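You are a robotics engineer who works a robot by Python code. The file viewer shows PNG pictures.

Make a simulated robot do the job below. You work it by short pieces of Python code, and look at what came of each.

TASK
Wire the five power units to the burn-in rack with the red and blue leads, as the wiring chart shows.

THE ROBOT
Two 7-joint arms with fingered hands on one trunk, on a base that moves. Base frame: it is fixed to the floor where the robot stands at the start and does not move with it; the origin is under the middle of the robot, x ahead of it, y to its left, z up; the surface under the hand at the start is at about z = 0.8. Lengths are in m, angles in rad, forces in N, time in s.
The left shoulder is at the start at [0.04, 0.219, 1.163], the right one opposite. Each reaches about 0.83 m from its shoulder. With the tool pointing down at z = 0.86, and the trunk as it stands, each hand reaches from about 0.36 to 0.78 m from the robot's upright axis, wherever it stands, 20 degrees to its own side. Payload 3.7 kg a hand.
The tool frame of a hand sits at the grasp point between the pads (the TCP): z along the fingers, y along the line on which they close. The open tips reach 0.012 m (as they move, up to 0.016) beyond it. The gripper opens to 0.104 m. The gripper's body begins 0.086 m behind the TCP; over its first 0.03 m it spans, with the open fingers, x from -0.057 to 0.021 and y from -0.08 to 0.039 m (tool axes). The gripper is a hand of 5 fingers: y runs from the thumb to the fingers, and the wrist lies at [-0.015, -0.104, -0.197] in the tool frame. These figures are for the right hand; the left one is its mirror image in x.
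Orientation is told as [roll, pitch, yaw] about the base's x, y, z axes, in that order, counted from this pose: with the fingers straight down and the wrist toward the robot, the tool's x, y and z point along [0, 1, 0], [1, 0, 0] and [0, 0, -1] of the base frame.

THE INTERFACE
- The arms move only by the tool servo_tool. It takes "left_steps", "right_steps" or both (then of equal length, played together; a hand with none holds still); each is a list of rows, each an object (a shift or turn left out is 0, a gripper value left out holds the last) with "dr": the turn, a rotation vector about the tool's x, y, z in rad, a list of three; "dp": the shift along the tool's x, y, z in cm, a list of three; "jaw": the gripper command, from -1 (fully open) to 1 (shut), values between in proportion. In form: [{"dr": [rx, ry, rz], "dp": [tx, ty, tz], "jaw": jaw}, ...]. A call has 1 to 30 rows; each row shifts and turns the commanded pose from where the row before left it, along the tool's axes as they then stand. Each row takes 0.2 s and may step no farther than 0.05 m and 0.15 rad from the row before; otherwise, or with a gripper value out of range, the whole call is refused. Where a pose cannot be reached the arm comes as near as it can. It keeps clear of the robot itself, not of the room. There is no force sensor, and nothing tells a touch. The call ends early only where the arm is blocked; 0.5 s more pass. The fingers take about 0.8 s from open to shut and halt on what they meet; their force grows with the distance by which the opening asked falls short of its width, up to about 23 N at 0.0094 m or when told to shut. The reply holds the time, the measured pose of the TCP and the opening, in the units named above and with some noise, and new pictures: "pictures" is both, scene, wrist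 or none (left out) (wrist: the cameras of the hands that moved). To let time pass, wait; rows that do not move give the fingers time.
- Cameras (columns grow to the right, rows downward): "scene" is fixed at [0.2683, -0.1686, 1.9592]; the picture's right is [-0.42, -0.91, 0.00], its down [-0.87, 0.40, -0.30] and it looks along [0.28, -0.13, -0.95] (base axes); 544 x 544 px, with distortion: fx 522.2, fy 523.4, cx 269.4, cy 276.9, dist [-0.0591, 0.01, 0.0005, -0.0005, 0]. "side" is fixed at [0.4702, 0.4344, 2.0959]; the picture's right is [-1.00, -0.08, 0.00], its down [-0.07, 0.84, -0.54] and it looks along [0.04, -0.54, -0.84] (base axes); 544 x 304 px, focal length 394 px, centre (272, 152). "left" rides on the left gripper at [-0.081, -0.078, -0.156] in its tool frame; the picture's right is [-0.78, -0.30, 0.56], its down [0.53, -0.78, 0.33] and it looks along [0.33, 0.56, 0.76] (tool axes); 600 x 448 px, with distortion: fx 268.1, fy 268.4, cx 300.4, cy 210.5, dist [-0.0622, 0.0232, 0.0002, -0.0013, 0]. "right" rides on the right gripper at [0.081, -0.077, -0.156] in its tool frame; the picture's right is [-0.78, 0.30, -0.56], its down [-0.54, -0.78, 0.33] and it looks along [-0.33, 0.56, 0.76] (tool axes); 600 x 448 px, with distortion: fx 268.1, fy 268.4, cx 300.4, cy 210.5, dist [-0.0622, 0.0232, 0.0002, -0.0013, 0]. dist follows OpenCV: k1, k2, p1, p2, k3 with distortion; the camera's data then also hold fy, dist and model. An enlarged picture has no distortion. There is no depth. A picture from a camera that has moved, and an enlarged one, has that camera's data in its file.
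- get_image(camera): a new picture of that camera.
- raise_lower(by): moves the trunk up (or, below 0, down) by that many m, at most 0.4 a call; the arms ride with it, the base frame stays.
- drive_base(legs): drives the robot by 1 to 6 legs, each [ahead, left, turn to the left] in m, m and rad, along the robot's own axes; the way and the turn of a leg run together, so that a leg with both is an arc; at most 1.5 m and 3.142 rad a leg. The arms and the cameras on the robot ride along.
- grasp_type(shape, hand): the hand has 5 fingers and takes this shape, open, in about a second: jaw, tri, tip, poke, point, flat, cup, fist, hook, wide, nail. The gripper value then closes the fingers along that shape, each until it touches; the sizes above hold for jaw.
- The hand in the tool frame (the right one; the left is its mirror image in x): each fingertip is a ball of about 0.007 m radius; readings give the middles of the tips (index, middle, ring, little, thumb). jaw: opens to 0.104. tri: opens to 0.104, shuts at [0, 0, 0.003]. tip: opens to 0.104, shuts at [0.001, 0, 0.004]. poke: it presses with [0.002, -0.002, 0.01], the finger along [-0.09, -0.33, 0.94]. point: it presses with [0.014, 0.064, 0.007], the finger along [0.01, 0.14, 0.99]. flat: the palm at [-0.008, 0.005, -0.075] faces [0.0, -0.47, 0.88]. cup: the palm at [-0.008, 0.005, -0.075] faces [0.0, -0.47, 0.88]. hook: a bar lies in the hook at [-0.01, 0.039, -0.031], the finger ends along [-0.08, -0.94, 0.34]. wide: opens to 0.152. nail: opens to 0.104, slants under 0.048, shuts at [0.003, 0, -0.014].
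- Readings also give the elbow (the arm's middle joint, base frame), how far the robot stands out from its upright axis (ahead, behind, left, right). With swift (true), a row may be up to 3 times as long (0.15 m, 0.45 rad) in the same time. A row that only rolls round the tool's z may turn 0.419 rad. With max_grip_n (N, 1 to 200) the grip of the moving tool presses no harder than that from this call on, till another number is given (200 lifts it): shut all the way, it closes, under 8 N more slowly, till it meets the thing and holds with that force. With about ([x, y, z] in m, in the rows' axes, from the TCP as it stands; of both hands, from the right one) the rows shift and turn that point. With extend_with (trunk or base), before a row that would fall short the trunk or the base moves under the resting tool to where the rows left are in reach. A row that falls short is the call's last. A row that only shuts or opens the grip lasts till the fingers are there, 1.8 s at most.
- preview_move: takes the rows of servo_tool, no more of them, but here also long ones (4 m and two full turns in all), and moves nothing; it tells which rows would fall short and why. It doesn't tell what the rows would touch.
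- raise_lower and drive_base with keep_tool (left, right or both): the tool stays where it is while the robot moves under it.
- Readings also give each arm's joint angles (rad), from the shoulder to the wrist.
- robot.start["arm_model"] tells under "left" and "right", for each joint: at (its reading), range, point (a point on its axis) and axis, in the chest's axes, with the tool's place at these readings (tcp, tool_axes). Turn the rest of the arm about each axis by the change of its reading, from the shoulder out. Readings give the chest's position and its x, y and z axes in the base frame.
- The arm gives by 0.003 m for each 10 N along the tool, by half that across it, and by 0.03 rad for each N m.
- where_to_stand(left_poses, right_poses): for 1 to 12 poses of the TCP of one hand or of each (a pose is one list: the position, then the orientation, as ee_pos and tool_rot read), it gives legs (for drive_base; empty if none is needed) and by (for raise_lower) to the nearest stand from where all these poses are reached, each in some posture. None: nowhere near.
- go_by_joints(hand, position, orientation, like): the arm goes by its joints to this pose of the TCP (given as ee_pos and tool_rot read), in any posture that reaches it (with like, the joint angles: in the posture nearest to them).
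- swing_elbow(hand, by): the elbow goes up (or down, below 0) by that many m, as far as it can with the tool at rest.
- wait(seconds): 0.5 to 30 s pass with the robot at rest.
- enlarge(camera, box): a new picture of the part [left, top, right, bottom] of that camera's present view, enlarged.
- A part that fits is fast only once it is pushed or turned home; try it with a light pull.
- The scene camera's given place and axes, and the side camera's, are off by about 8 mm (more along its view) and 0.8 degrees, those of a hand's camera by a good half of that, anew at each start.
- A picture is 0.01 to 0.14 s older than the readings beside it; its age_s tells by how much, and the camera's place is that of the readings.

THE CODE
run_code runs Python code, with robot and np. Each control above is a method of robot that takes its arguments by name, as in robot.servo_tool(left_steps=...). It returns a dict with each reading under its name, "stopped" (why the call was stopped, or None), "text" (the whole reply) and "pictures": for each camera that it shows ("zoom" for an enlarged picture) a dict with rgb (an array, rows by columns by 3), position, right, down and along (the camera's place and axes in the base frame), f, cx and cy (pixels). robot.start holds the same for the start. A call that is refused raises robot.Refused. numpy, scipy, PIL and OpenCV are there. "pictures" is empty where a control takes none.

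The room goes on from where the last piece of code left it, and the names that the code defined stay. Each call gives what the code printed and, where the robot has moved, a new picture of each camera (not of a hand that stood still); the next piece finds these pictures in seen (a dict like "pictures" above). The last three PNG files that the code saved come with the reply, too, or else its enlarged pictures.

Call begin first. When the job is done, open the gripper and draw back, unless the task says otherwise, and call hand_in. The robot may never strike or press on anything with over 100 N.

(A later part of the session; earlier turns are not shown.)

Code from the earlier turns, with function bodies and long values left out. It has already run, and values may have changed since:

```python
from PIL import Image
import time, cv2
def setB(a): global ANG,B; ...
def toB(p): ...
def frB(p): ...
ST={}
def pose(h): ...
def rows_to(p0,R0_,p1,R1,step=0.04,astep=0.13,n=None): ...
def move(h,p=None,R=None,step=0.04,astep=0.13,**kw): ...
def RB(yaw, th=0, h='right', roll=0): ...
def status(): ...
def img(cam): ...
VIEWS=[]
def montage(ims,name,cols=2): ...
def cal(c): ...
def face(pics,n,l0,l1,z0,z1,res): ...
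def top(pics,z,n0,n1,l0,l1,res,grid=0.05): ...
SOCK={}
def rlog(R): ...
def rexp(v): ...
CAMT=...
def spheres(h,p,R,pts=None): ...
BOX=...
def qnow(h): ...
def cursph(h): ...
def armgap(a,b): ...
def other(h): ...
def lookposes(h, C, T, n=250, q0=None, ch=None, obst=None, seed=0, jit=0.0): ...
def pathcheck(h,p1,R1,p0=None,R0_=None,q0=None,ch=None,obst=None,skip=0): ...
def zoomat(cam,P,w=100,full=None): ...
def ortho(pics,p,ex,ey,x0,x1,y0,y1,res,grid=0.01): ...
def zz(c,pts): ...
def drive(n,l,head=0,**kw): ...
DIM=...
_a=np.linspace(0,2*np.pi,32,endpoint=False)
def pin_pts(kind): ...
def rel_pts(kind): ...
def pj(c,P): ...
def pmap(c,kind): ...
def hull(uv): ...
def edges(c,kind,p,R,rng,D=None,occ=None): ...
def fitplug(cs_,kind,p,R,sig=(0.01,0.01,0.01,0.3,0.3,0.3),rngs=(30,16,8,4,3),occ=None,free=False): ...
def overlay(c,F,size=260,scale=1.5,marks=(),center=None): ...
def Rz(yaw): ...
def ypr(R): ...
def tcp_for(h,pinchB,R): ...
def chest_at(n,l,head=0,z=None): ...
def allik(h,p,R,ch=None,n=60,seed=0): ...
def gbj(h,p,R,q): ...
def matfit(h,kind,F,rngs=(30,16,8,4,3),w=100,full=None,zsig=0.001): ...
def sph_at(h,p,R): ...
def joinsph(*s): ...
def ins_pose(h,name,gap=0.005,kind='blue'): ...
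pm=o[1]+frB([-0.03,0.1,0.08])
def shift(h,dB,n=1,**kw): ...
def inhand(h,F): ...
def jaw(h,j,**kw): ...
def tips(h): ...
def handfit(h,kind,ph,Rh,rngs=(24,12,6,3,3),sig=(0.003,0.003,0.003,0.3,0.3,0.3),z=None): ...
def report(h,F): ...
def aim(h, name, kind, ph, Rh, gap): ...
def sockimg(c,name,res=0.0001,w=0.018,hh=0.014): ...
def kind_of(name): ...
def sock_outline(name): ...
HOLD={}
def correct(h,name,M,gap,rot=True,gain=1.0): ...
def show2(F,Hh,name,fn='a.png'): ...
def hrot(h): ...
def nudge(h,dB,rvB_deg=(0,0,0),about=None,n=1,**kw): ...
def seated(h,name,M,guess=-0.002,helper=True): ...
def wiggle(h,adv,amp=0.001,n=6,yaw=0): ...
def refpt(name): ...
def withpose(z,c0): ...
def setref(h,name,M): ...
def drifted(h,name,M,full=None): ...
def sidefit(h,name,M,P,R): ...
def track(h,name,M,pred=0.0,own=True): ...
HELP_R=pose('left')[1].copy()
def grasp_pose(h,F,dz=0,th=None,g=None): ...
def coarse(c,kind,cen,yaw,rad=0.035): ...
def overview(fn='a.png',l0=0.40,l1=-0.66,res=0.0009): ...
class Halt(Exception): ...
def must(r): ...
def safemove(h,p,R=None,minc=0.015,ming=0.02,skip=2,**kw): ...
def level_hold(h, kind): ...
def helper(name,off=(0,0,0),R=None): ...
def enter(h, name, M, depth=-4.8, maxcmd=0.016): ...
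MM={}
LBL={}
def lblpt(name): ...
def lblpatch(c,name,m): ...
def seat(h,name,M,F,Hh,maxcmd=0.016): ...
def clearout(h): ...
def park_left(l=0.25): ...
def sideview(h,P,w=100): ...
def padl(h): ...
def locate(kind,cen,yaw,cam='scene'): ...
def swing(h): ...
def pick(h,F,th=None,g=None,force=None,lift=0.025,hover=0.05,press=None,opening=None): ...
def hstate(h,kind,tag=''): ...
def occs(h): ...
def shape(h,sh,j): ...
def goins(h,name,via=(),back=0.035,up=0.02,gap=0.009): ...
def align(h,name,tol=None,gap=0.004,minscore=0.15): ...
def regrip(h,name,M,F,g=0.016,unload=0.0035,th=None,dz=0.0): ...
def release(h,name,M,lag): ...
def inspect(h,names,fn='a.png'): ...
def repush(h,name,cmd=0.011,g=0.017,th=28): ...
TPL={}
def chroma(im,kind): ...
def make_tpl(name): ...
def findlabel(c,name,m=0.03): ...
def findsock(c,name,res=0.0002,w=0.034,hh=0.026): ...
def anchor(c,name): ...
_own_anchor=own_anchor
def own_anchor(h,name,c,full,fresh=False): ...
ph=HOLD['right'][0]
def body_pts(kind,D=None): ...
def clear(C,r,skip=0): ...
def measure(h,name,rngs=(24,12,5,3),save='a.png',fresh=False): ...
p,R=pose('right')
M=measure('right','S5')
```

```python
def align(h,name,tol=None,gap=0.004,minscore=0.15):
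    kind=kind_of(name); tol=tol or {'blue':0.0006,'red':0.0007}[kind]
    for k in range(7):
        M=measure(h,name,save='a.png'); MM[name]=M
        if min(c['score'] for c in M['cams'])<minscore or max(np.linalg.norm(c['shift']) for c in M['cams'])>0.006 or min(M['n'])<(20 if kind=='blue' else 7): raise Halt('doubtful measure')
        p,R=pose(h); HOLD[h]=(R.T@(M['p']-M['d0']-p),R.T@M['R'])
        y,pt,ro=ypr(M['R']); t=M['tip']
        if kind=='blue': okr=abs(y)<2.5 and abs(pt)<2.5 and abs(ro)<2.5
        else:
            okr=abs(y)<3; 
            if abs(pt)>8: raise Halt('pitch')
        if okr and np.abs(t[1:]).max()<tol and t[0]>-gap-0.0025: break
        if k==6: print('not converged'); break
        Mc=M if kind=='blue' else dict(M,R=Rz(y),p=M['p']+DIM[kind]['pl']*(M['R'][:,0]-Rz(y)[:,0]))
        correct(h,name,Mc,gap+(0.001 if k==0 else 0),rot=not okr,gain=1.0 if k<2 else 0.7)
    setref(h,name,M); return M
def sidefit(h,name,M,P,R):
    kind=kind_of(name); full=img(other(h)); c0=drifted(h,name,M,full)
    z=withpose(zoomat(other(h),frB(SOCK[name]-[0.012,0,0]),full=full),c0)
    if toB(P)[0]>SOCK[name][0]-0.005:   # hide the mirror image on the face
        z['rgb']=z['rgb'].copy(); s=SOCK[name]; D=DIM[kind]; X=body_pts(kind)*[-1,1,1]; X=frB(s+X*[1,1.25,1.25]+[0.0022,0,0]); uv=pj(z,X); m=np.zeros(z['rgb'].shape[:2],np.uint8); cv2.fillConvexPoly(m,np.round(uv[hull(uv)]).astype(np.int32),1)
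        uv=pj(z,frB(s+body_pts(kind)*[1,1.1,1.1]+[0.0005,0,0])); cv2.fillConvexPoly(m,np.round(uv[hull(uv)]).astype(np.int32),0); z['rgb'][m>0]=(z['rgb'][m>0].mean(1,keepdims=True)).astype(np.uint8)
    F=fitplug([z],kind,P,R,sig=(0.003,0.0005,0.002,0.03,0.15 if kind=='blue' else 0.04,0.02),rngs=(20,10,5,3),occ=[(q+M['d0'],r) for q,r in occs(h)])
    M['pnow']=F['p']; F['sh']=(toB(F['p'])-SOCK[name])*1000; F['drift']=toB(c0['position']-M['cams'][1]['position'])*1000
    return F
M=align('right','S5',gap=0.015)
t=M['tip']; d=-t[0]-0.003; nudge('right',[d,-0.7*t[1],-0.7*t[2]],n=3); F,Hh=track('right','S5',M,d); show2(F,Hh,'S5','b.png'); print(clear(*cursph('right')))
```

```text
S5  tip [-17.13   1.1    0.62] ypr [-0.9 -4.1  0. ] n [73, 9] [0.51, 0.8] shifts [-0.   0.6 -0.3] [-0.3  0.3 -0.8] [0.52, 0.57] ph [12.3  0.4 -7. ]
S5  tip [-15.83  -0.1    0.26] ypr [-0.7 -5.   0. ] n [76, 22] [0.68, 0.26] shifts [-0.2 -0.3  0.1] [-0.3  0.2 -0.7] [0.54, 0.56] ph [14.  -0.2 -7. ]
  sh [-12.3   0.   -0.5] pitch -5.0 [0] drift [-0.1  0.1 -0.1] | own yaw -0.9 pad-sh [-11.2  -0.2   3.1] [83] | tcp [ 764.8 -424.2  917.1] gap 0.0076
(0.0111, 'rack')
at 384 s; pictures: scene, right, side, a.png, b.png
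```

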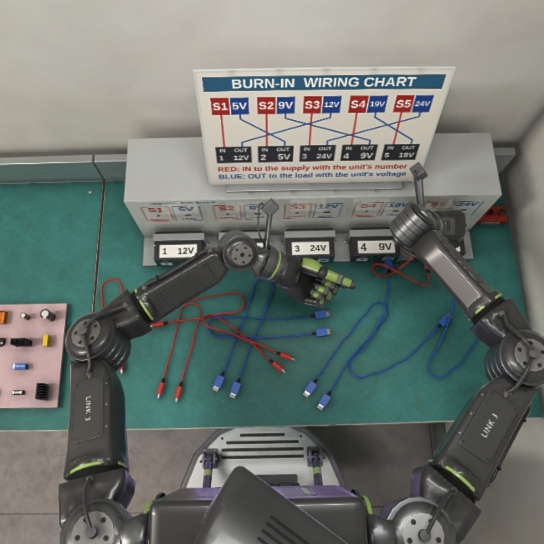

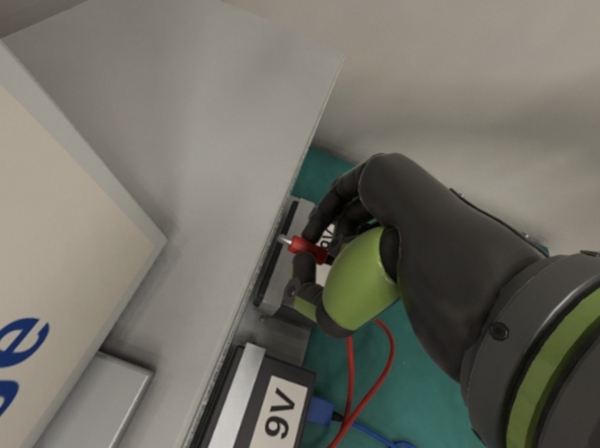

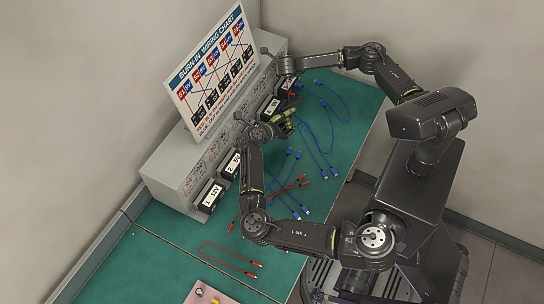

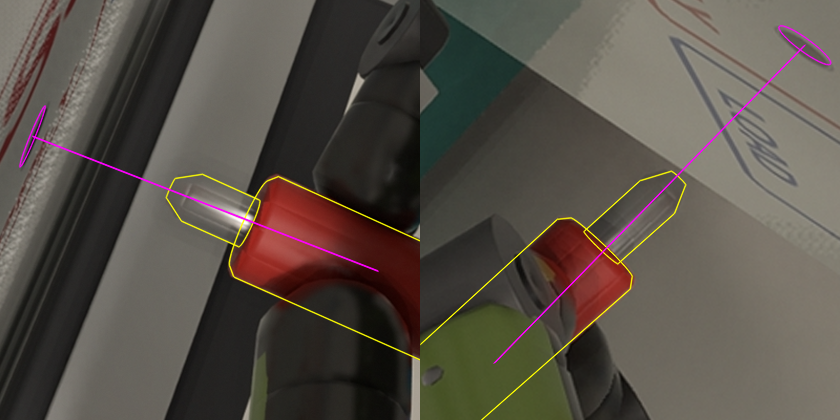

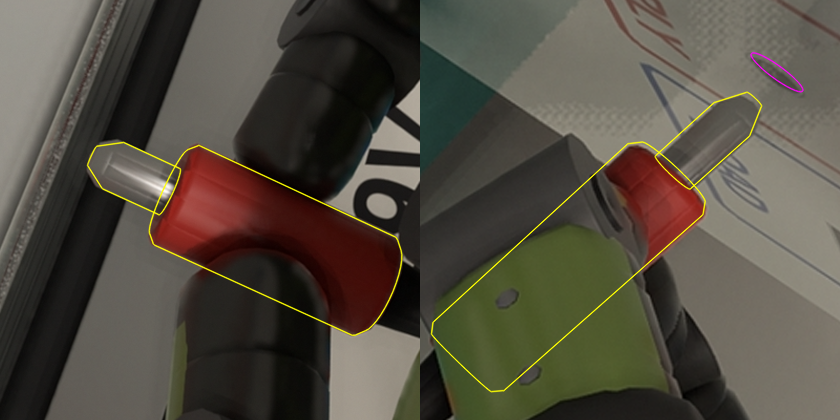

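```python
def occs(h):
    p,R=pose(h); ft=np.array(ST[h+'_fingertips']); o=[]; nl=ST[h+'_shape']=='nail'
    for tip,dv in ((ft[0],[0,0.96,-0.25] if nl else [0,0.55,-0.83]),(ft[4],[0,-0.96,-0.25] if nl else [0,-0.45,-0.89])):
        for t in((0,0.006,0.012,0.018,0.024) if nl else (0,0.006,0.012,0.018,0.026,0.034)): o.append((p+R@(tip+t*np.array(dv)),0.0082+(0.02 if nl else 0.05)*t))
    if nl:
        for t in(0.007,0.014,0.021,0.03): o.append((p+R@(ft[4]+[0,-0.024,-0.005-t]),0.0085))
    return o
def enter_red(h,name,M,F,Hh,maxcmd=0.012):
    sg=1 if h=='right' else -1; d=(-7.0-F['sh'][0])/1000
    nudge(h,[d,0,0],n=3); F,Hh=track(h,name,M,d-0.001)
    jaw(h,1,max_grip_n=14); F,Hh=track(h,name,M); cmd=0
    while F['sh'][0]<-5.0 and cmd<maxcmd:
        y=ypr(Hh['R'])[0]
        nudge(h,[0.002,0.0002*sg,0.0003],[0,0,float(np.clip(-0.2*y-0.3*sg,-1.2,1.2))]); cmd+=0.002; F,Hh=track(h,name,M,0.001)
        if ST[h+'_finger_gap']<0.003 or (cmd>=0.006 and F['sh'][0]<-7.6): show2(F,Hh,name); raise Halt('not entering')
    show2(F,Hh,name); return F,Hh
F,Hh=track('right','S5',M); F,Hh=enter_red('right','S5',M,F,Hh); print(clear(*cursph('right'),skip=2),tips('right'))
```

```text
sh [-12.7   0.   -0.3] pitch -4.5 [23] drift [-0.1  0.1 -0.1] | own yaw -0.6 pad-sh [-11.1  -0.2   2.9] [88] | tcp [ 764.8 -424.2  917.1] gap 0.0076
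  sh [-8.3 -0.  -0.2] pitch -4.1 [16] drift [-0.5  0.2  0.3] | own yaw 0.7 pad-sh [-10.8  -0.5   3.4] [71] | tcp [ 769.5 -423.1  917.5] gap 0.0076
  sh [-8.1 -0.  -0.4] pitch -3.2 [25] drift [-0.5  0.2  0.3] | own yaw 1.9 pad-sh [-11.5   0.3   3.1] [76] | tcp [ 770.1 -424.1  916. ] gap 0.0062
  sh [-7.1 -0.  -0.5] pitch -3.2 [25] drift [-0.7  0.3  0.4] | own yaw 0.7 pad-sh [-11.1   0.9   3. ] [84] | tcp [ 770.5 -423.1  915.9] gap 0.0056
  sh [-6.  -0.1 -0.2] pitch -4.0 [19] drift [-0.7  0.2  0.5] | own yaw 0.9 pad-sh [-11.4   0.1   3.3] [75] | tcp [ 771.7 -423.8  916.5] gap 0.0056
   (ref lost 0.69)
  sh [-4.4 -0.1 -1. ] pitch -3.6 [29] drift [0. 0. 0.] | own yaw 1.3 pad-sh [-12.8  -0.    3.1] [66] | tcp [ 772.2 -423.7  917. ] gap 0.0056
(0.0023, 'rack') gap 0.0056 idx [ 0.0037  0.0092 -0.0137] th [ 0.0023 -0.0123 -0.0157]
at 387 s; pictures: scene, right, side, a.png
```

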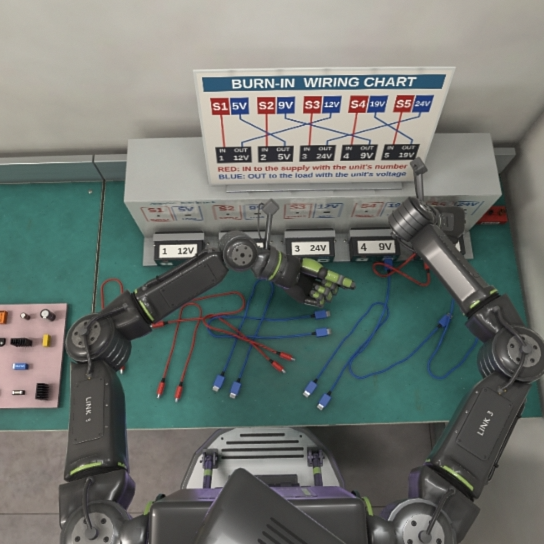

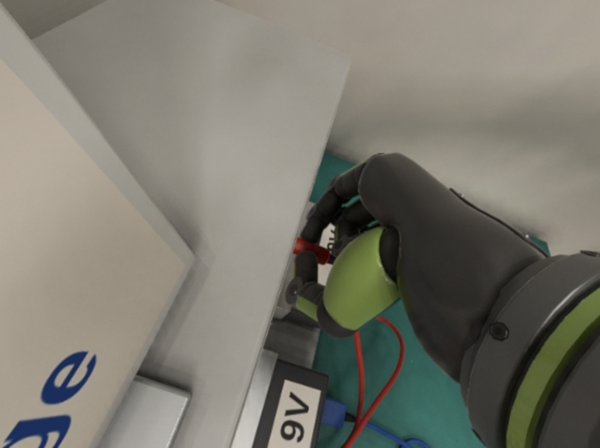

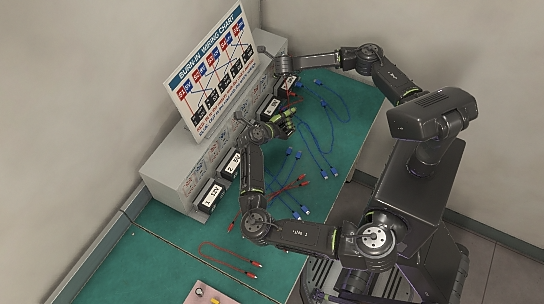

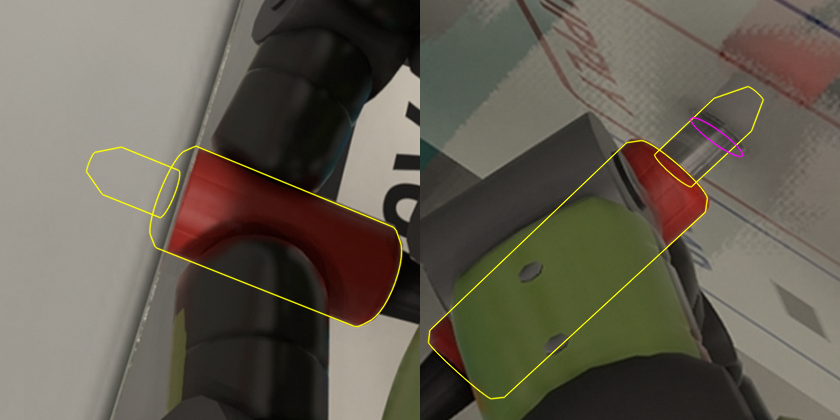

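```python
_drifted=drifted
def drifted(h,name,M,full=None):
    if name[0] in 'IO': return _drifted(h,name,M,full)
    c0=M['cams'][1]; a=anchor(withpose(zoomat(other(h),frB(SOCK[name]),full=full),c0),name)
    if a['score']<0.15: print('   (label lost)'); return c0
    return dict(c0,position=a['position'])
def seat(h,name,M,F,Hh,maxcmd=0.018):
    sg=1 if h=='right' else -1; cmd=0; sh0=F['sh'][0]
    while cmd<maxcmd:
        y=ypr(Hh['R'])[0]; prev=F['sh'][0]; d=0.004 if cmd==0 else 0.002
        nudge(h,[d,0.0001*sg,0],[0,0,float(np.clip(-0.3*y-0.6*sg,-1.5,1.5))]); cmd+=d; F,Hh=track(h,name,M,0.0005 if prev<-1 else 0)
        lag=cmd*1000-(min(F['sh'][0],0)-sh0)
        if F['sh'][0]>-1.2 and prev>-1.2 and lag>8: break
        if lag>12: print('high lag'); break
    print('cmd',round(cmd,4),'lag',round(lag,1)); show2(F,Hh,name,'b.png'); return F,Hh,lag
F,Hh=track('right','S5',M)
F,Hh=regrip('right','S5',M,F,g=0.0165,unload=0.003,th=21); F,Hh,lag=seat('right','S5',M,F,Hh)
release('right','S5',M,lag); F,Hh=track('right','S5',M,own=False); Image.fromarray(overlay(F['cams'][0],F,250,1.68)).save('a.png')
```

```text
(label lost)
  sh [-4.4 -0.1 -1. ] pitch -3.6 [28] drift [0. 0. 0.] | own yaw 1.3 pad-sh [-12.8  -0.1   3. ] [65] | tcp [ 772.2 -423.7  917. ] gap 0.0056
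  sh [-5.2 -0.2 -0.5] pitch -4.8 [41] drift [-0.3 -0.1  0.2] | own yaw -2.2 pad-sh [-15.2   1.8  -0.7] [143] | tcp [ 769.4 -423.5  913. ] gap 0.0232
  sh [-5.5 -0.3  0.3] pitch -1.7 [43] drift [-0.1 -0.   0. ] | own yaw 1.5 pad-sh [-16.1  -0.1  -0.6] [76] | tcp [ 768.6 -424.5  912.7] gap 0.005
  sh [-5.4 -0.3  0.5] pitch -2.0 [30] drift [-1.1 -0.5  0.7] | own yaw 1.9 pad-sh [-13.2   1.1  -0.6] [90] | tcp [ 770.4 -423.6  913.8] gap 0.005
   (label lost)
  sh [-3.5 -0.3 -0.4] pitch -2.1 [38] drift [0. 0. 0.] | own yaw 3.8 pad-sh [-14.1  -0.4  -0.6] [70] | tcp [ 771.2 -425.1  913.2] gap 0.0051
   (label lost)
  sh [-2.8 -0.4 -0.2] pitch -2.2 [34] drift [0. 0. 0.] | own yaw 3.7 pad-sh [-13.4  -0.3  -0.6] [57] | tcp [ 771.1 -425.   912.3] gap 0.0051
   (label lost)
  sh [ 0.4 -0.4 -0.3] pitch -2.3 [25] drift [0. 0. 0.] | own yaw 0.8 pad-sh [-12.    0.2  -0.8] [43] | tcp [ 775.6 -424.2  912. ] gap 0.0051
   (label lost)
  sh [ 0.9 -0.5 -0.6] pitch -2.8 [22] drift [0. 0. 0.] | own yaw 1.3 pad-sh [-13.7   0.   -0.8] [35] | tcp [ 775.8 -424.3  912.1] gap 0.0052
   (label lost)
  sh [ 1.  -0.5 -0.7] pitch -3.6 [16] drift [0. 0. 0.] | own yaw 1.3 pad-sh [-12.7  -0.2  -0.6] [40] | tcp [ 775.8 -424.8  912. ] gap 0.0052
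cmd 0.014 lag 8.5
   (label lost)
  sh [ 0.2 -0.4 -0.1] pitch -3.6 [14] drift [0. 0. 0.]  | tcp [ 773.7 -423.6  915.5] gap 0.0245
at 398 s; pictures: scene, right, side, b.png, a.png
```

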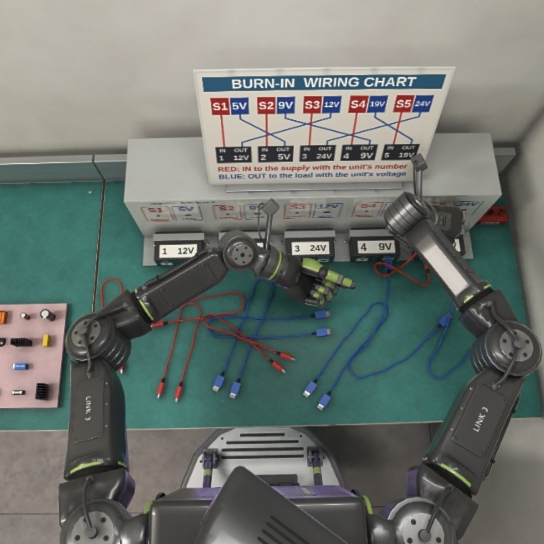

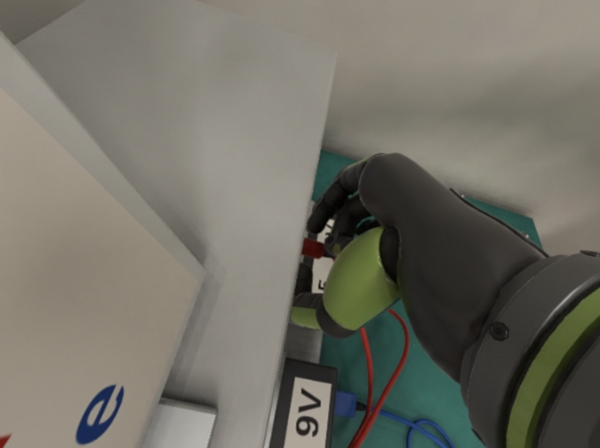

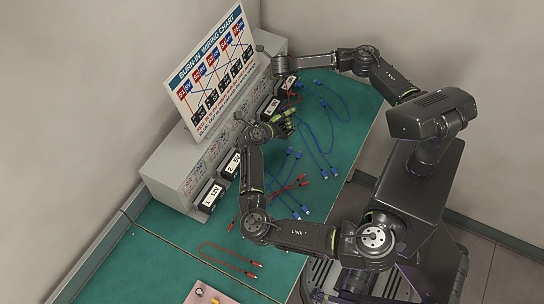

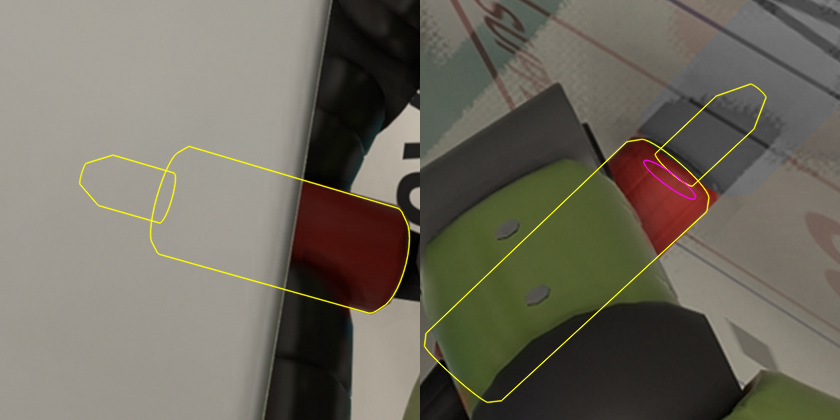

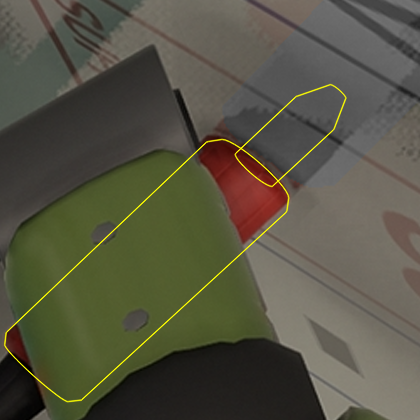

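```python
NEI={'S1':'5V','5V':'S1','S2':'5V','9V':'S2','S3':'9V','12V':'S3','S4':'12V','19V':'S4','S5':'19V','24V':'S5'}
_setref=setref
def setref(h,name,M):
    if name[0] in 'IO': return _setref(h,name,M)
    nb=NEI[name]; a=anchor(withpose(zoomat(other(h),frB(SOCK[nb]),120),M['cams'][1]),nb); M['nbshift']=a['shift'] if a['score']>0.1 else None
def drifted(h,name,M,full=None):
    if name[0] in 'IO': return _drifted(h,name,M,full)
    c0=M['cams'][1]; nb=NEI[name]
    if M.get('nbshift') is None: return c0
    a=anchor(withpose(zoomat(other(h),frB(SOCK[nb]),120,full=full),c0),nb); d=a['shift']-M['nbshift']
    if a['score']<0.1 or np.linalg.norm(d)>0.0025: print('   (label lost)'); return c0
    return dict(c0,position=c0['position']+d)
clearout('right'); shape('right','tip',0.65); park_left(0.2)
def inspect_pose(h,n,l,z,th=28):
    R=RB(0,th,h); safemove(h,frB([n,l,z])-R@CAMT[h][0],R,skip=0)
inspect_pose('right',0.762,-0.395,1.17,32); inspect('right',['S5'],'b.png')
safemove('right',frB([0.55,-0.42,1.0]),RB(-20,20),skip=0); overview()
```

```text
Traceback (most recent call last):
  File "code74", line 16, in <module>
    inspect_pose('right',0.762,-0.395,1.17,32); inspect('right',['S5'],'b.png')
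    ~~~~~~~~~~~~^^^^^^^^^^^^^^^^^^^^^^^^^^^^^^
  File "code74", line 15, in inspect_pose
    R=RB(0,th,h); safemove(h,frB([n,l,z])-R@CAMT[h][0],R,skip=0)
                  ~~~~~~~~^^^^^^^^^^^^^^^^^^^^^^^^^^^^^^^^^^^^^^
  File "code41", line 28, in safemove
    if c[0]<minc or g<ming: raise Halt('path: clear %s armgap %.3f ik %.4f'%(c,g,e))
                            ^^^^^^^^^^^^^^^^^^^^^^^^^^^^^^^^^^^^^^^^^^^^^^^^^^^^^^^^
Halt: path: clear (0.0038, 'rack') armgap 0.501 ik 0.0000
at 406 s; pictures: scene, right, left, side
```

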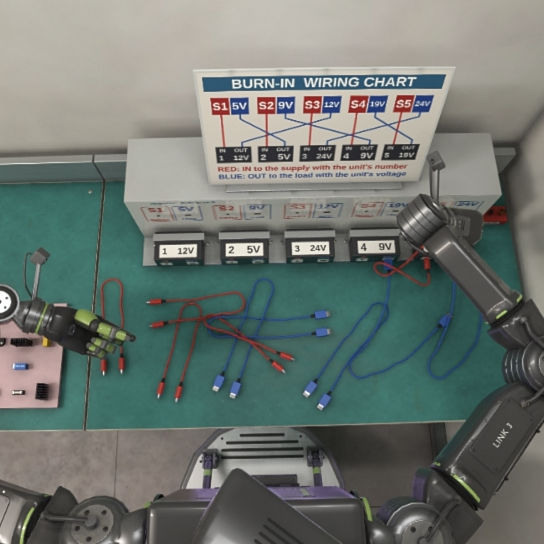

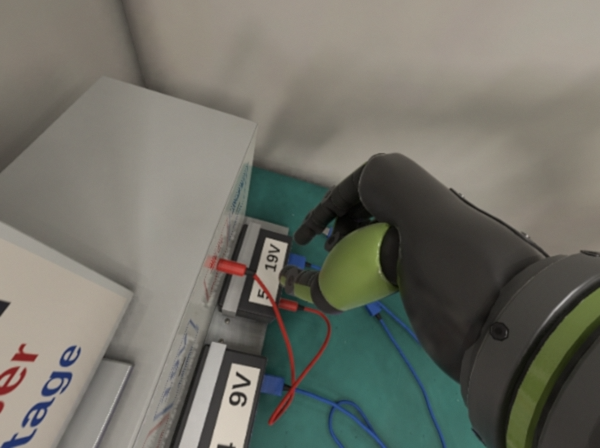

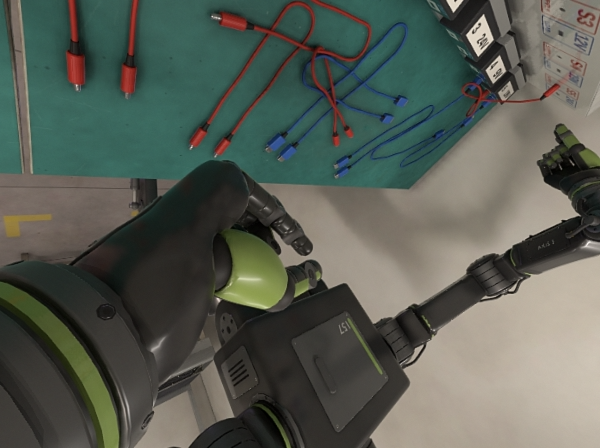

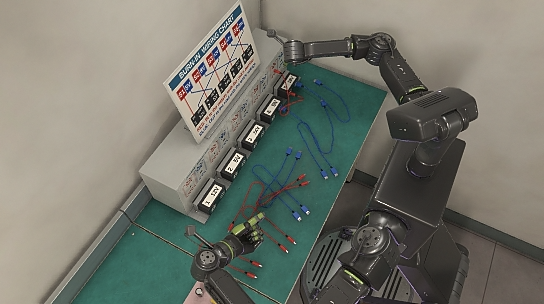

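```python
inspect('right',['S5'],'b.png')
safemove('right',frB([0.58,-0.47,1.0]),RB(0,20),skip=0); overview()
```

```text
camera at [ 0.7558 -0.3457  1.1806]
at 408 s; pictures: scene, right, side, b.png, a.png
```

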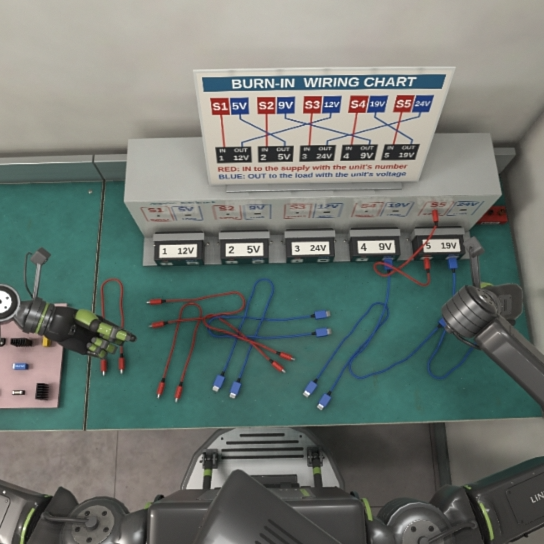

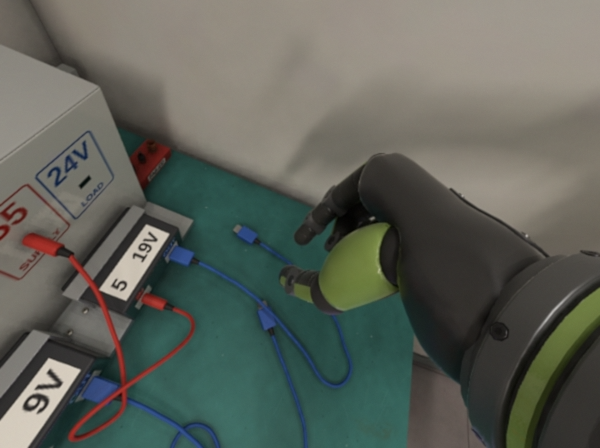

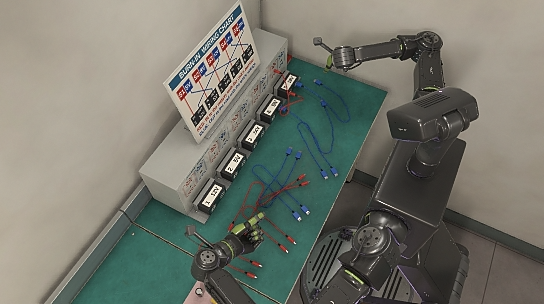

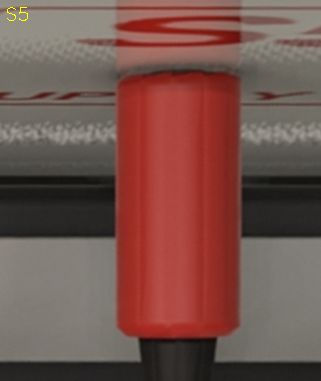

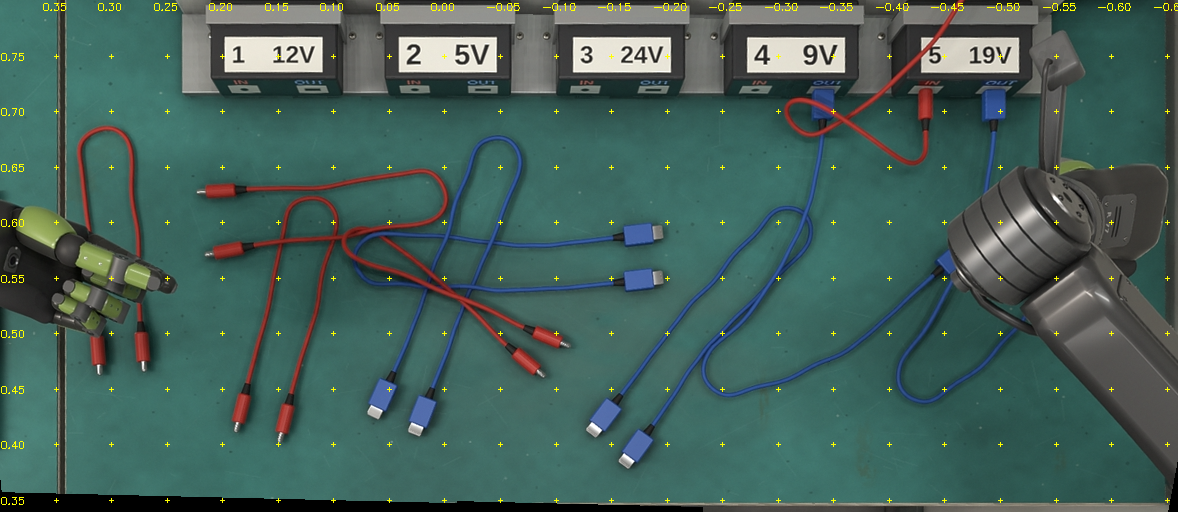

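```python
zl=zoomat('left',frB([0.57,0.03,0.805]),230); zs=zoomat('scene',frB([0.58,0.06,0.805]),91)
za=zoomat('right',frB([0.69,-0.32,0.83]),130); zb=zoomat('left',frB([0.69,-0.32,0.83]),100)
Image.fromarray(top([zs],0.806,0.52,0.66,0.16,-0.04,0.0003,0.02)).save('a.png')
montage([za['rgb'],zb['rgb']],'b.png')
Fd=locate('red',[0.497,-0.092],-113)
for th in (10,15):
    p,R=grasp_pose('right',Fd,0.05,th); print(pathcheck('right',p,R,skip=2), robot.preview_move(right_steps=rows_to(*pose('right'),p,R))['text'][:200])
```

```text
located [ 0.492  -0.1043  0.8059] [-111.9   -0.     0. ] [56] [0.58]
((0.0512, 'wall'), np.float64(0.2300196164954285), np.float64(0.000239417049365269), array([ 1.4888,  0.3374, -1.8095,  1.4942, -0.9853,  1.5044,  1.4965])) every row is in reach
right fingertips at the last pose, as now bent (base frame): [[0.409, -0.27, 0.857], [0.435, -0.272, 0.906], [0.45, -0.261, 0.912], [0.459, -0.254, 0.916], [0.432, -0.293, 0.858]
((0.0513, 'wall'), np.float64(0.22424809515715688), np.float64(0.00013617979711902367), array([ 1.4974,  0.2767, -1.8404,  1.4283, -0.9624,  1.5579,  1.5272])) every row is in reach
right fingertips at the last pose, as now bent (base frame): [[0.409, -0.27, 0.857], [0.438, -0.269, 0.904], [0.453, -0.258, 0.908], [0.463, -0.25, 0.911], [0.432, -0.293, 0.858]
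at 408 s; pictures: scene, side, a.png, b.png
```

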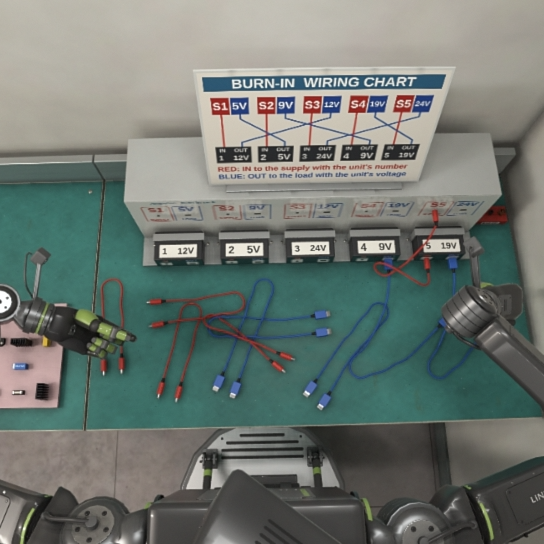

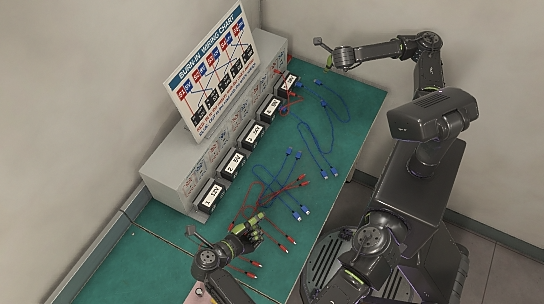

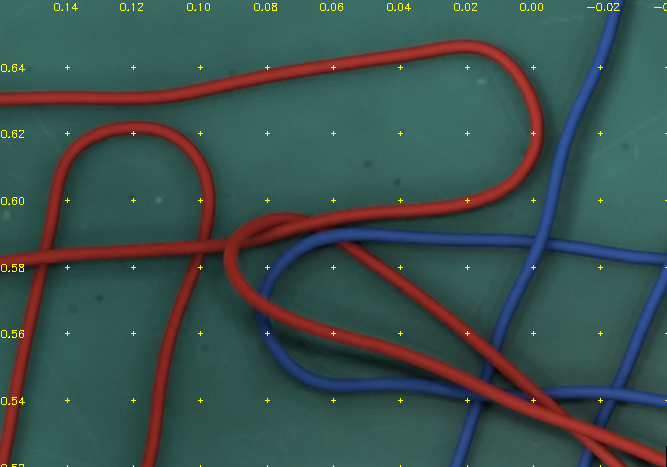

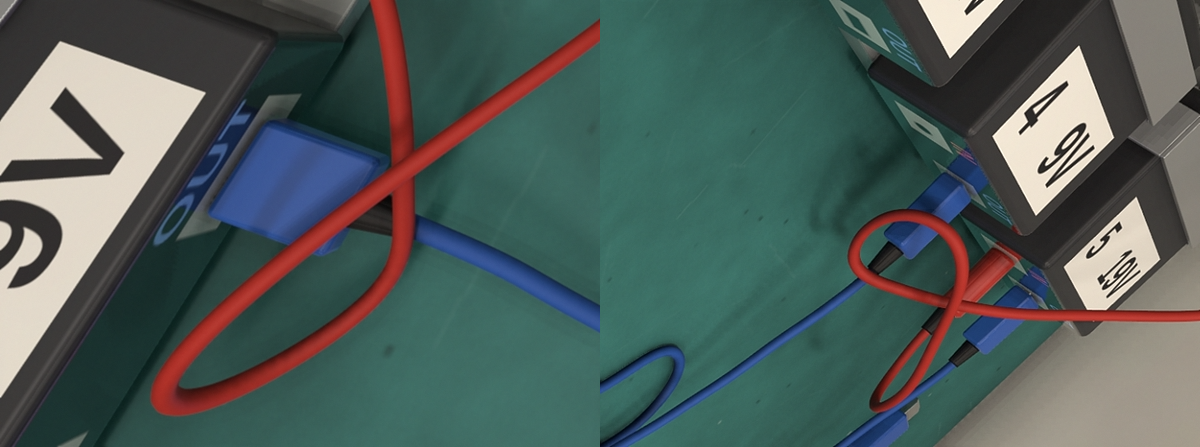

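```python
safemove('left',frB([0.47,0.17,0.93]),HELP_R,skip=0)
za=zoomat('left',frB([0.585,0.065,0.807]),100)
safemove('left',frB([0.46,0.12,0.92]),RB(-60,10,'left'),skip=0)
zb=zoomat('left',frB([0.585,0.065,0.807]),100); zc=zoomat('left',frB([0.55,-0.005,0.807]),120)
montage([za['rgb'],zb['rgb'],zc['rgb']],'a.png',3)
```

```text
Traceback (most recent call last):
  File "code77", line 3, in <module>
    safemove('left',frB([0.46,0.12,0.92]),RB(-60,10,'left'),skip=0)
    ~~~~~~~~^^^^^^^^^^^^^^^^^^^^^^^^^^^^^^^^^^^^^^^^^^^^^^^^^^^^^^^
  File "code41", line 31, in safemove
    if not t.startswith('every row'): raise Halt('reach: '+t[:500])
                                      ^^^^^^^^^^^^^^^^^^^^^^^^^^^^^
Halt: reach: left hand would fall short: row 11, 12, 13, 14 (row 11: joint 4 at its end (1 is at the shoulder); short by 0.003 m and 0.087 rad; the last pose is in reach with the trunk moved by -0.2 m; with extend_with the robot looks for a place from which the rows are in reach)
left fingertips at the last pose, as now bent (base frame): [[0.479, -0.071, 0.916], [0.464, -0.054, 0.964], [0.459, -0.038, 0.97], [0.456, -0.025, 0.974], [0.46, -0.072, 0.917]]
at 409 s; pictures: scene, left, side, 1259_zoom.png
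```

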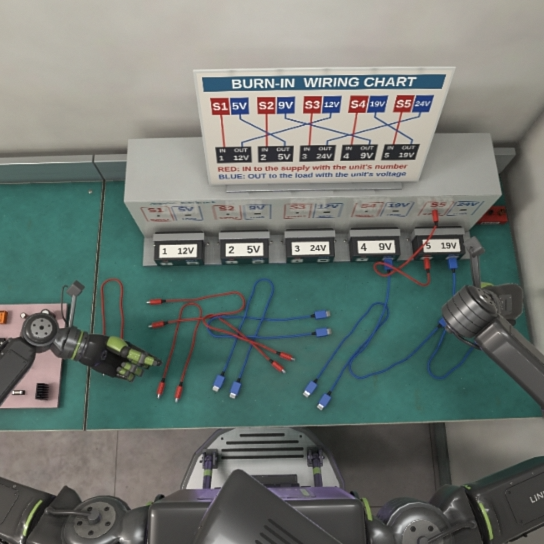

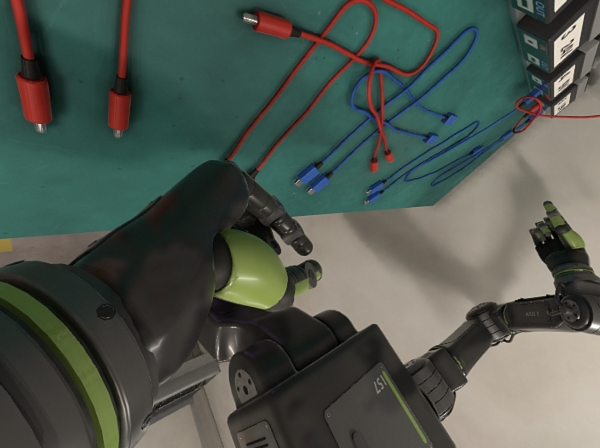

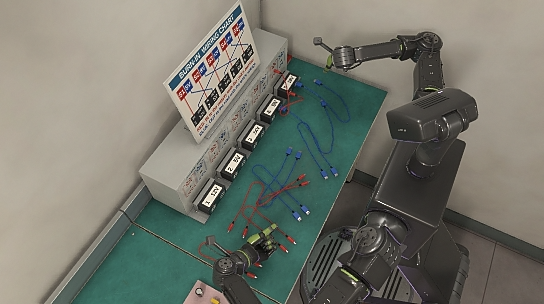

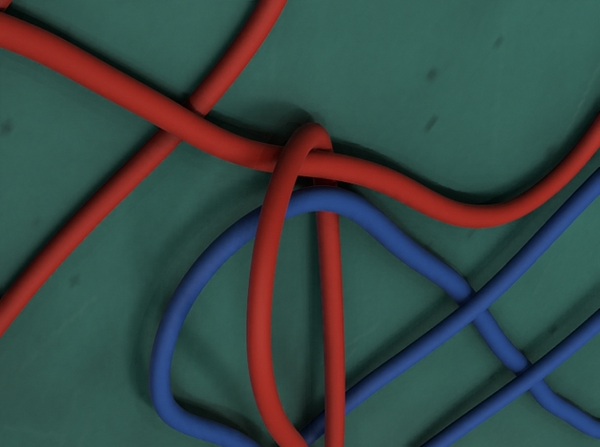

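```python
park_left(0.25); TH=27
F=locate('blue',[0.429,-0.143],143)
pm=frB([0.52,-0.28,0.96]); safemove('right',pm,RB(60,TH),skip=0)
p,R=grasp_pose('right',F,0.08); print(pathcheck('right',p,R,skip=2)); print(robot.preview_move(right_steps=rows_to(*pose('right'),p,R))['text'][:300]); status()
```

```text
located [ 0.417  -0.1369  0.8048] [142.5   0.2  -0. ] [67] [0.48]
Traceback (most recent call last):
  File "code78", line 3, in <module>
    pm=frB([0.52,-0.28,0.96]); safemove('right',pm,RB(60,TH),skip=0)
                               ~~~~~~~~^^^^^^^^^^^^^^^^^^^^^^^^^^^^^
  File "code41", line 31, in safemove
    if not t.startswith('every row'): raise Halt('reach: '+t[:500])
                                      ^^^^^^^^^^^^^^^^^^^^^^^^^^^^^
Halt: reach: right hand would fall short: row 7, 8, 9 (row 7: joint 4 at its end (1 is at the shoulder); short by 0.009 m and 0.052 rad; the last pose is in reach with the trunk moved by -0.15 m; with extend_with the robot looks for a place from which the rows are in reach)
right fingertips at the last pose, as now bent (base frame): [[0.378, -0.474, 0.956], [0.341, -0.477, 0.997], [0.324, -0.485, 0.998], [0.314, -0.492, 0.998], [0.358, -0.448, 0.957]]
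at 411 s; pictures: scene, left, side, 1264_zoom.png
```

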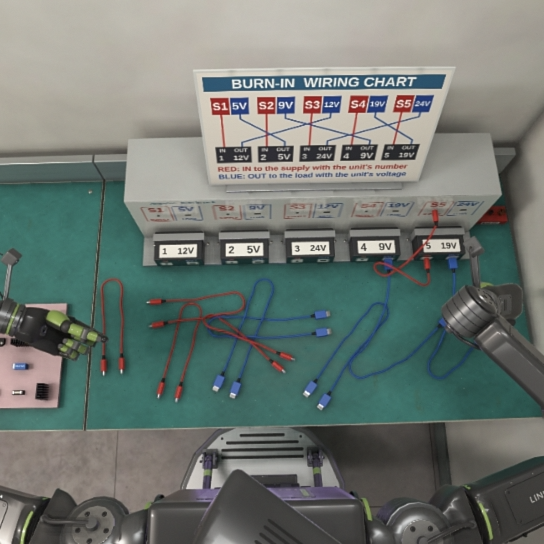

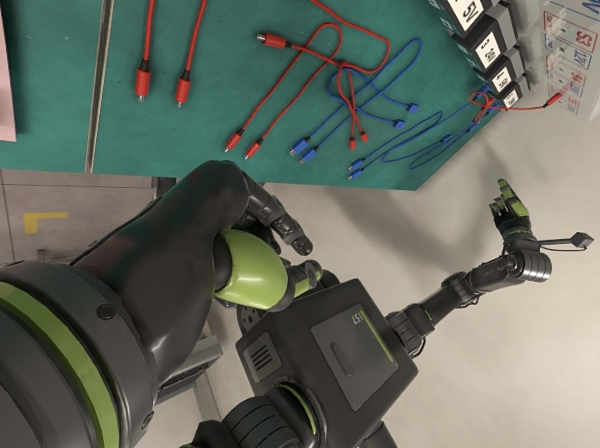

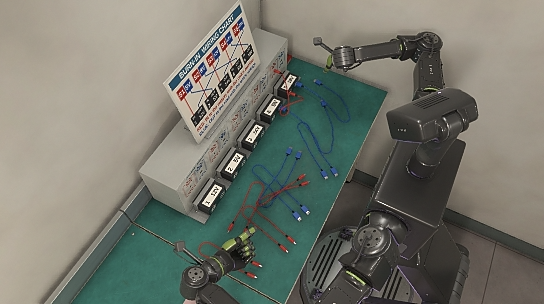

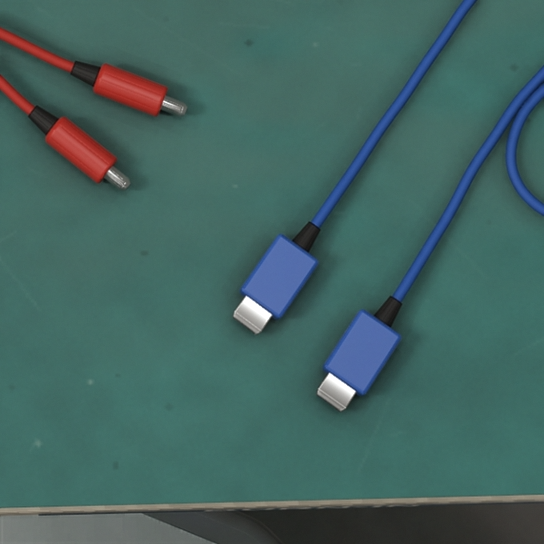

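```python
def preview(h,wps):
    p,R=pose(h); rows=[]
    for p1,R1 in wps: rows+=rows_to(p,R,p1,R1,step=0.15,astep=0.6); p,R=p1,R1
    t=robot.preview_move(**{h+'_steps':rows})['text'].split('\n')[0]; return t[:330]
def simpath(h,wps,ch=None,q0=None,obst=None):
    p,R=pose(h); q=qnow(h) if q0 is None else q0
    for p1,R1 in wps:
        c,g,e,q=pathcheck(h,p1,R1,p,R,q,ch,obst,skip=2); p,R=p1,R1; print('   ',toB(p1).round(2),c,round(g,2),round(e,4),q.round(2))
r=drive(0.0,0.04,0); status()
wps=[(frB([0.52,-0.25,0.96]),RB(50,TH)),(frB([0.46,-0.17,0.92]),RB(100,TH)),grasp_pose('right',F,0.06),grasp_pose('right',F,0),grasp_pose('right',F,0.05),(frB([0.50,-0.12,0.87]),RB(80,TH)),(frB([0.55,-0.16,0.87]),RB(10,TH))]
simpath('right',wps); print(preview('right',wps))
```

```text
left B [0.3525 0.3209 1.0399] z [-0.34 -0.92  0.18] x [-0.94  0.32 -0.12] gap 0.0075 tip elb [0.113 0.568 1.128] q [ 1.02  1.38 -1.09  1.59  2.57 -1.61  1.35]
right B [ 0.4336 -0.399   1.0007] z [ 0.34 -0.01 -0.94] x [ 0.94 -0.    0.34] gap 0.0161 tip elb [ 0.126 -0.481  1.163] q [ 1.56  1.33 -1.49  2.1  -2.24  1.85 -0.8 ]
base B [-0.0052  0.0408] head -0.4 chest z 1.1607 t 412.6
    [ 0.52 -0.25  0.96] (0.1168, 'wall') 0.5 0.0 [ 1.46  1.21 -1.55  2.04 -2.35  1.13 -1.26]
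    [ 0.46 -0.17  0.92] (0.1217, 'wall') 0.48 0.0 [ 1.44  1.25 -1.66  1.98 -1.73  0.61 -2.39]
    [ 0.43 -0.15  0.87] (0.0832, 'table') 0.45 0.1462 [ 0.86  1.26 -1.11  1.91 -1.5   0.83 -2.95]
    [ 0.43 -0.15  0.81] (0.0232, 'table') 0.46 0.1463 [ 1.85  1.09 -2.41  1.89 -1.55  0.4  -2.95]
    [ 0.43 -0.15  0.86] (0.0482, 'table') 0.46 0.1665 [ 1.34  1.17 -1.65  1.93 -1.51  0.73 -2.95]
    [ 0.5  -0.12  0.87] (0.0741, 'table') 0.4 0.0861 [ 1.04  0.99 -1.33  1.98 -2.45  0.88 -1.63]
    [ 0.55 -0.16  0.87] (0.0823, 'table') 0.34 0.0 [ 1.    0.54 -1.21  1.72 -2.81  1.89 -0.69]
right hand would fall short: row 5, 6, 7, 8, 9 (row 5: joint 7 at its end (1 is at the shoulder); short by 0.004 m and 0.052 rad; another posture of the arm reaches the last pose; with extend_with the robot looks for a place from which the rows are in reach)
at 413 s; pictures: scene, right, left, side
```

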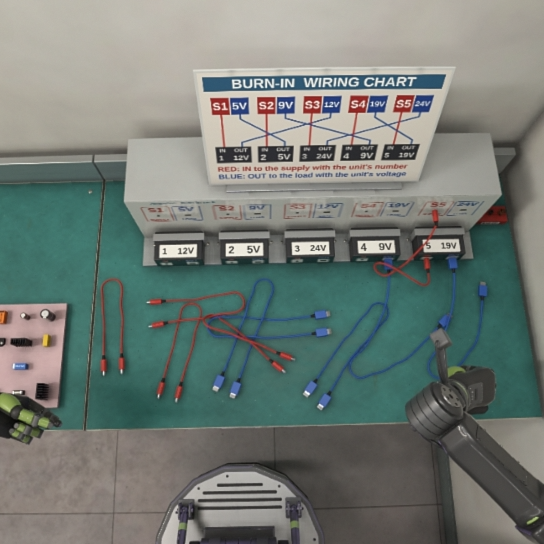

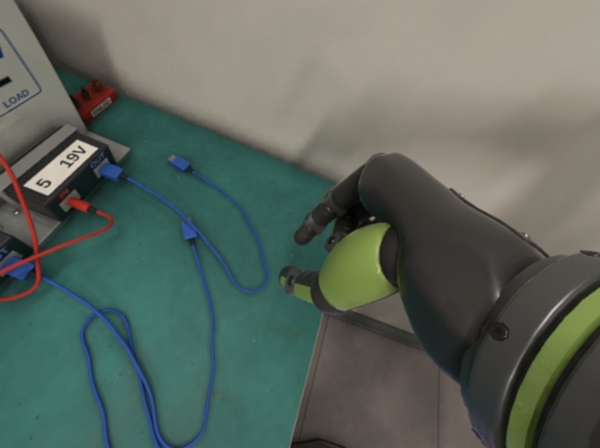

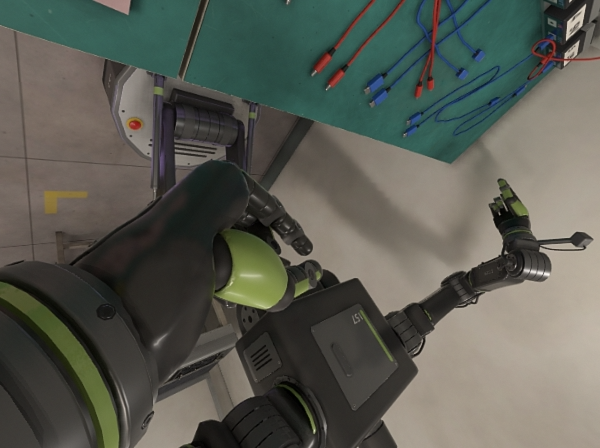

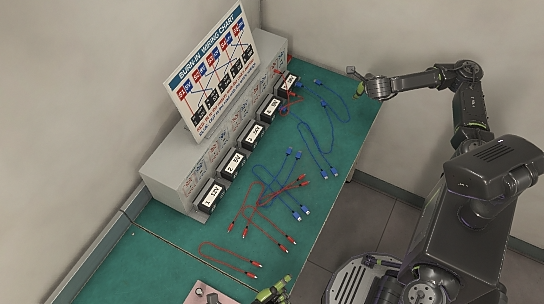

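```python
def flip(h,yaw=70,n=0.46,l=None,z=1.06):
    l=(toB([*ST['robot x, y, heading'][:2],0])[1]+(-0.2 if h=='right' else 0.2)) if l is None else l
    p=frB([n,l,z]); R=RB(yaw,TH,h); safemove(h,p,R,skip=0)
    q=qnow(h); q[4]+=np.pi if q[4]<0 else -np.pi; q[5]*=-1; q[6]+=np.pi if q[6]<0 else -np.pi
    print('flip to',q.round(2)); r=gbj(h,p,R,q); print(qnow(h).round(2)); return r
flip('right')
wps=wps[1:]; simpath('right',wps); print(preview('right',wps))
```

```text
flip to [ 1.6   1.17 -1.34  2.23  1.14 -1.27  1.62]
[ 1.51  1.17 -1.25  2.24  1.11 -1.29  1.61]
    [ 0.46 -0.17  0.92] (0.123, 'wall') 0.46 0.0001 [ 1.22  1.24 -1.42  1.98  1.38 -0.67  0.73]
    [ 0.43 -0.15  0.87] (0.0832, 'table') 0.46 0.0 [ 1.13  1.03 -1.37  1.63  2.04 -0.97 -0.44]
    [ 0.43 -0.15  0.81] (0.0232, 'table') 0.46 0.0 [ 1.03  0.97 -1.39  1.53  2.05 -0.89 -0.56]
    [ 0.43 -0.15  0.86] (0.0482, 'table') 0.46 0.0 [ 1.12  1.02 -1.38  1.62  2.04 -0.95 -0.46]
    [ 0.5  -0.12  0.87] (0.0741, 'table') 0.4 0.0001 [ 1.11  1.   -1.44  1.98  0.67 -0.84  1.57]
    [ 0.55 -0.16  0.87] (0.0823, 'table') 0.34 0.0 [ 1.05  0.55 -1.29  1.72  0.39 -1.87  2.51]
every row is in reach
at 421 s; pictures: scene, right, side
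```

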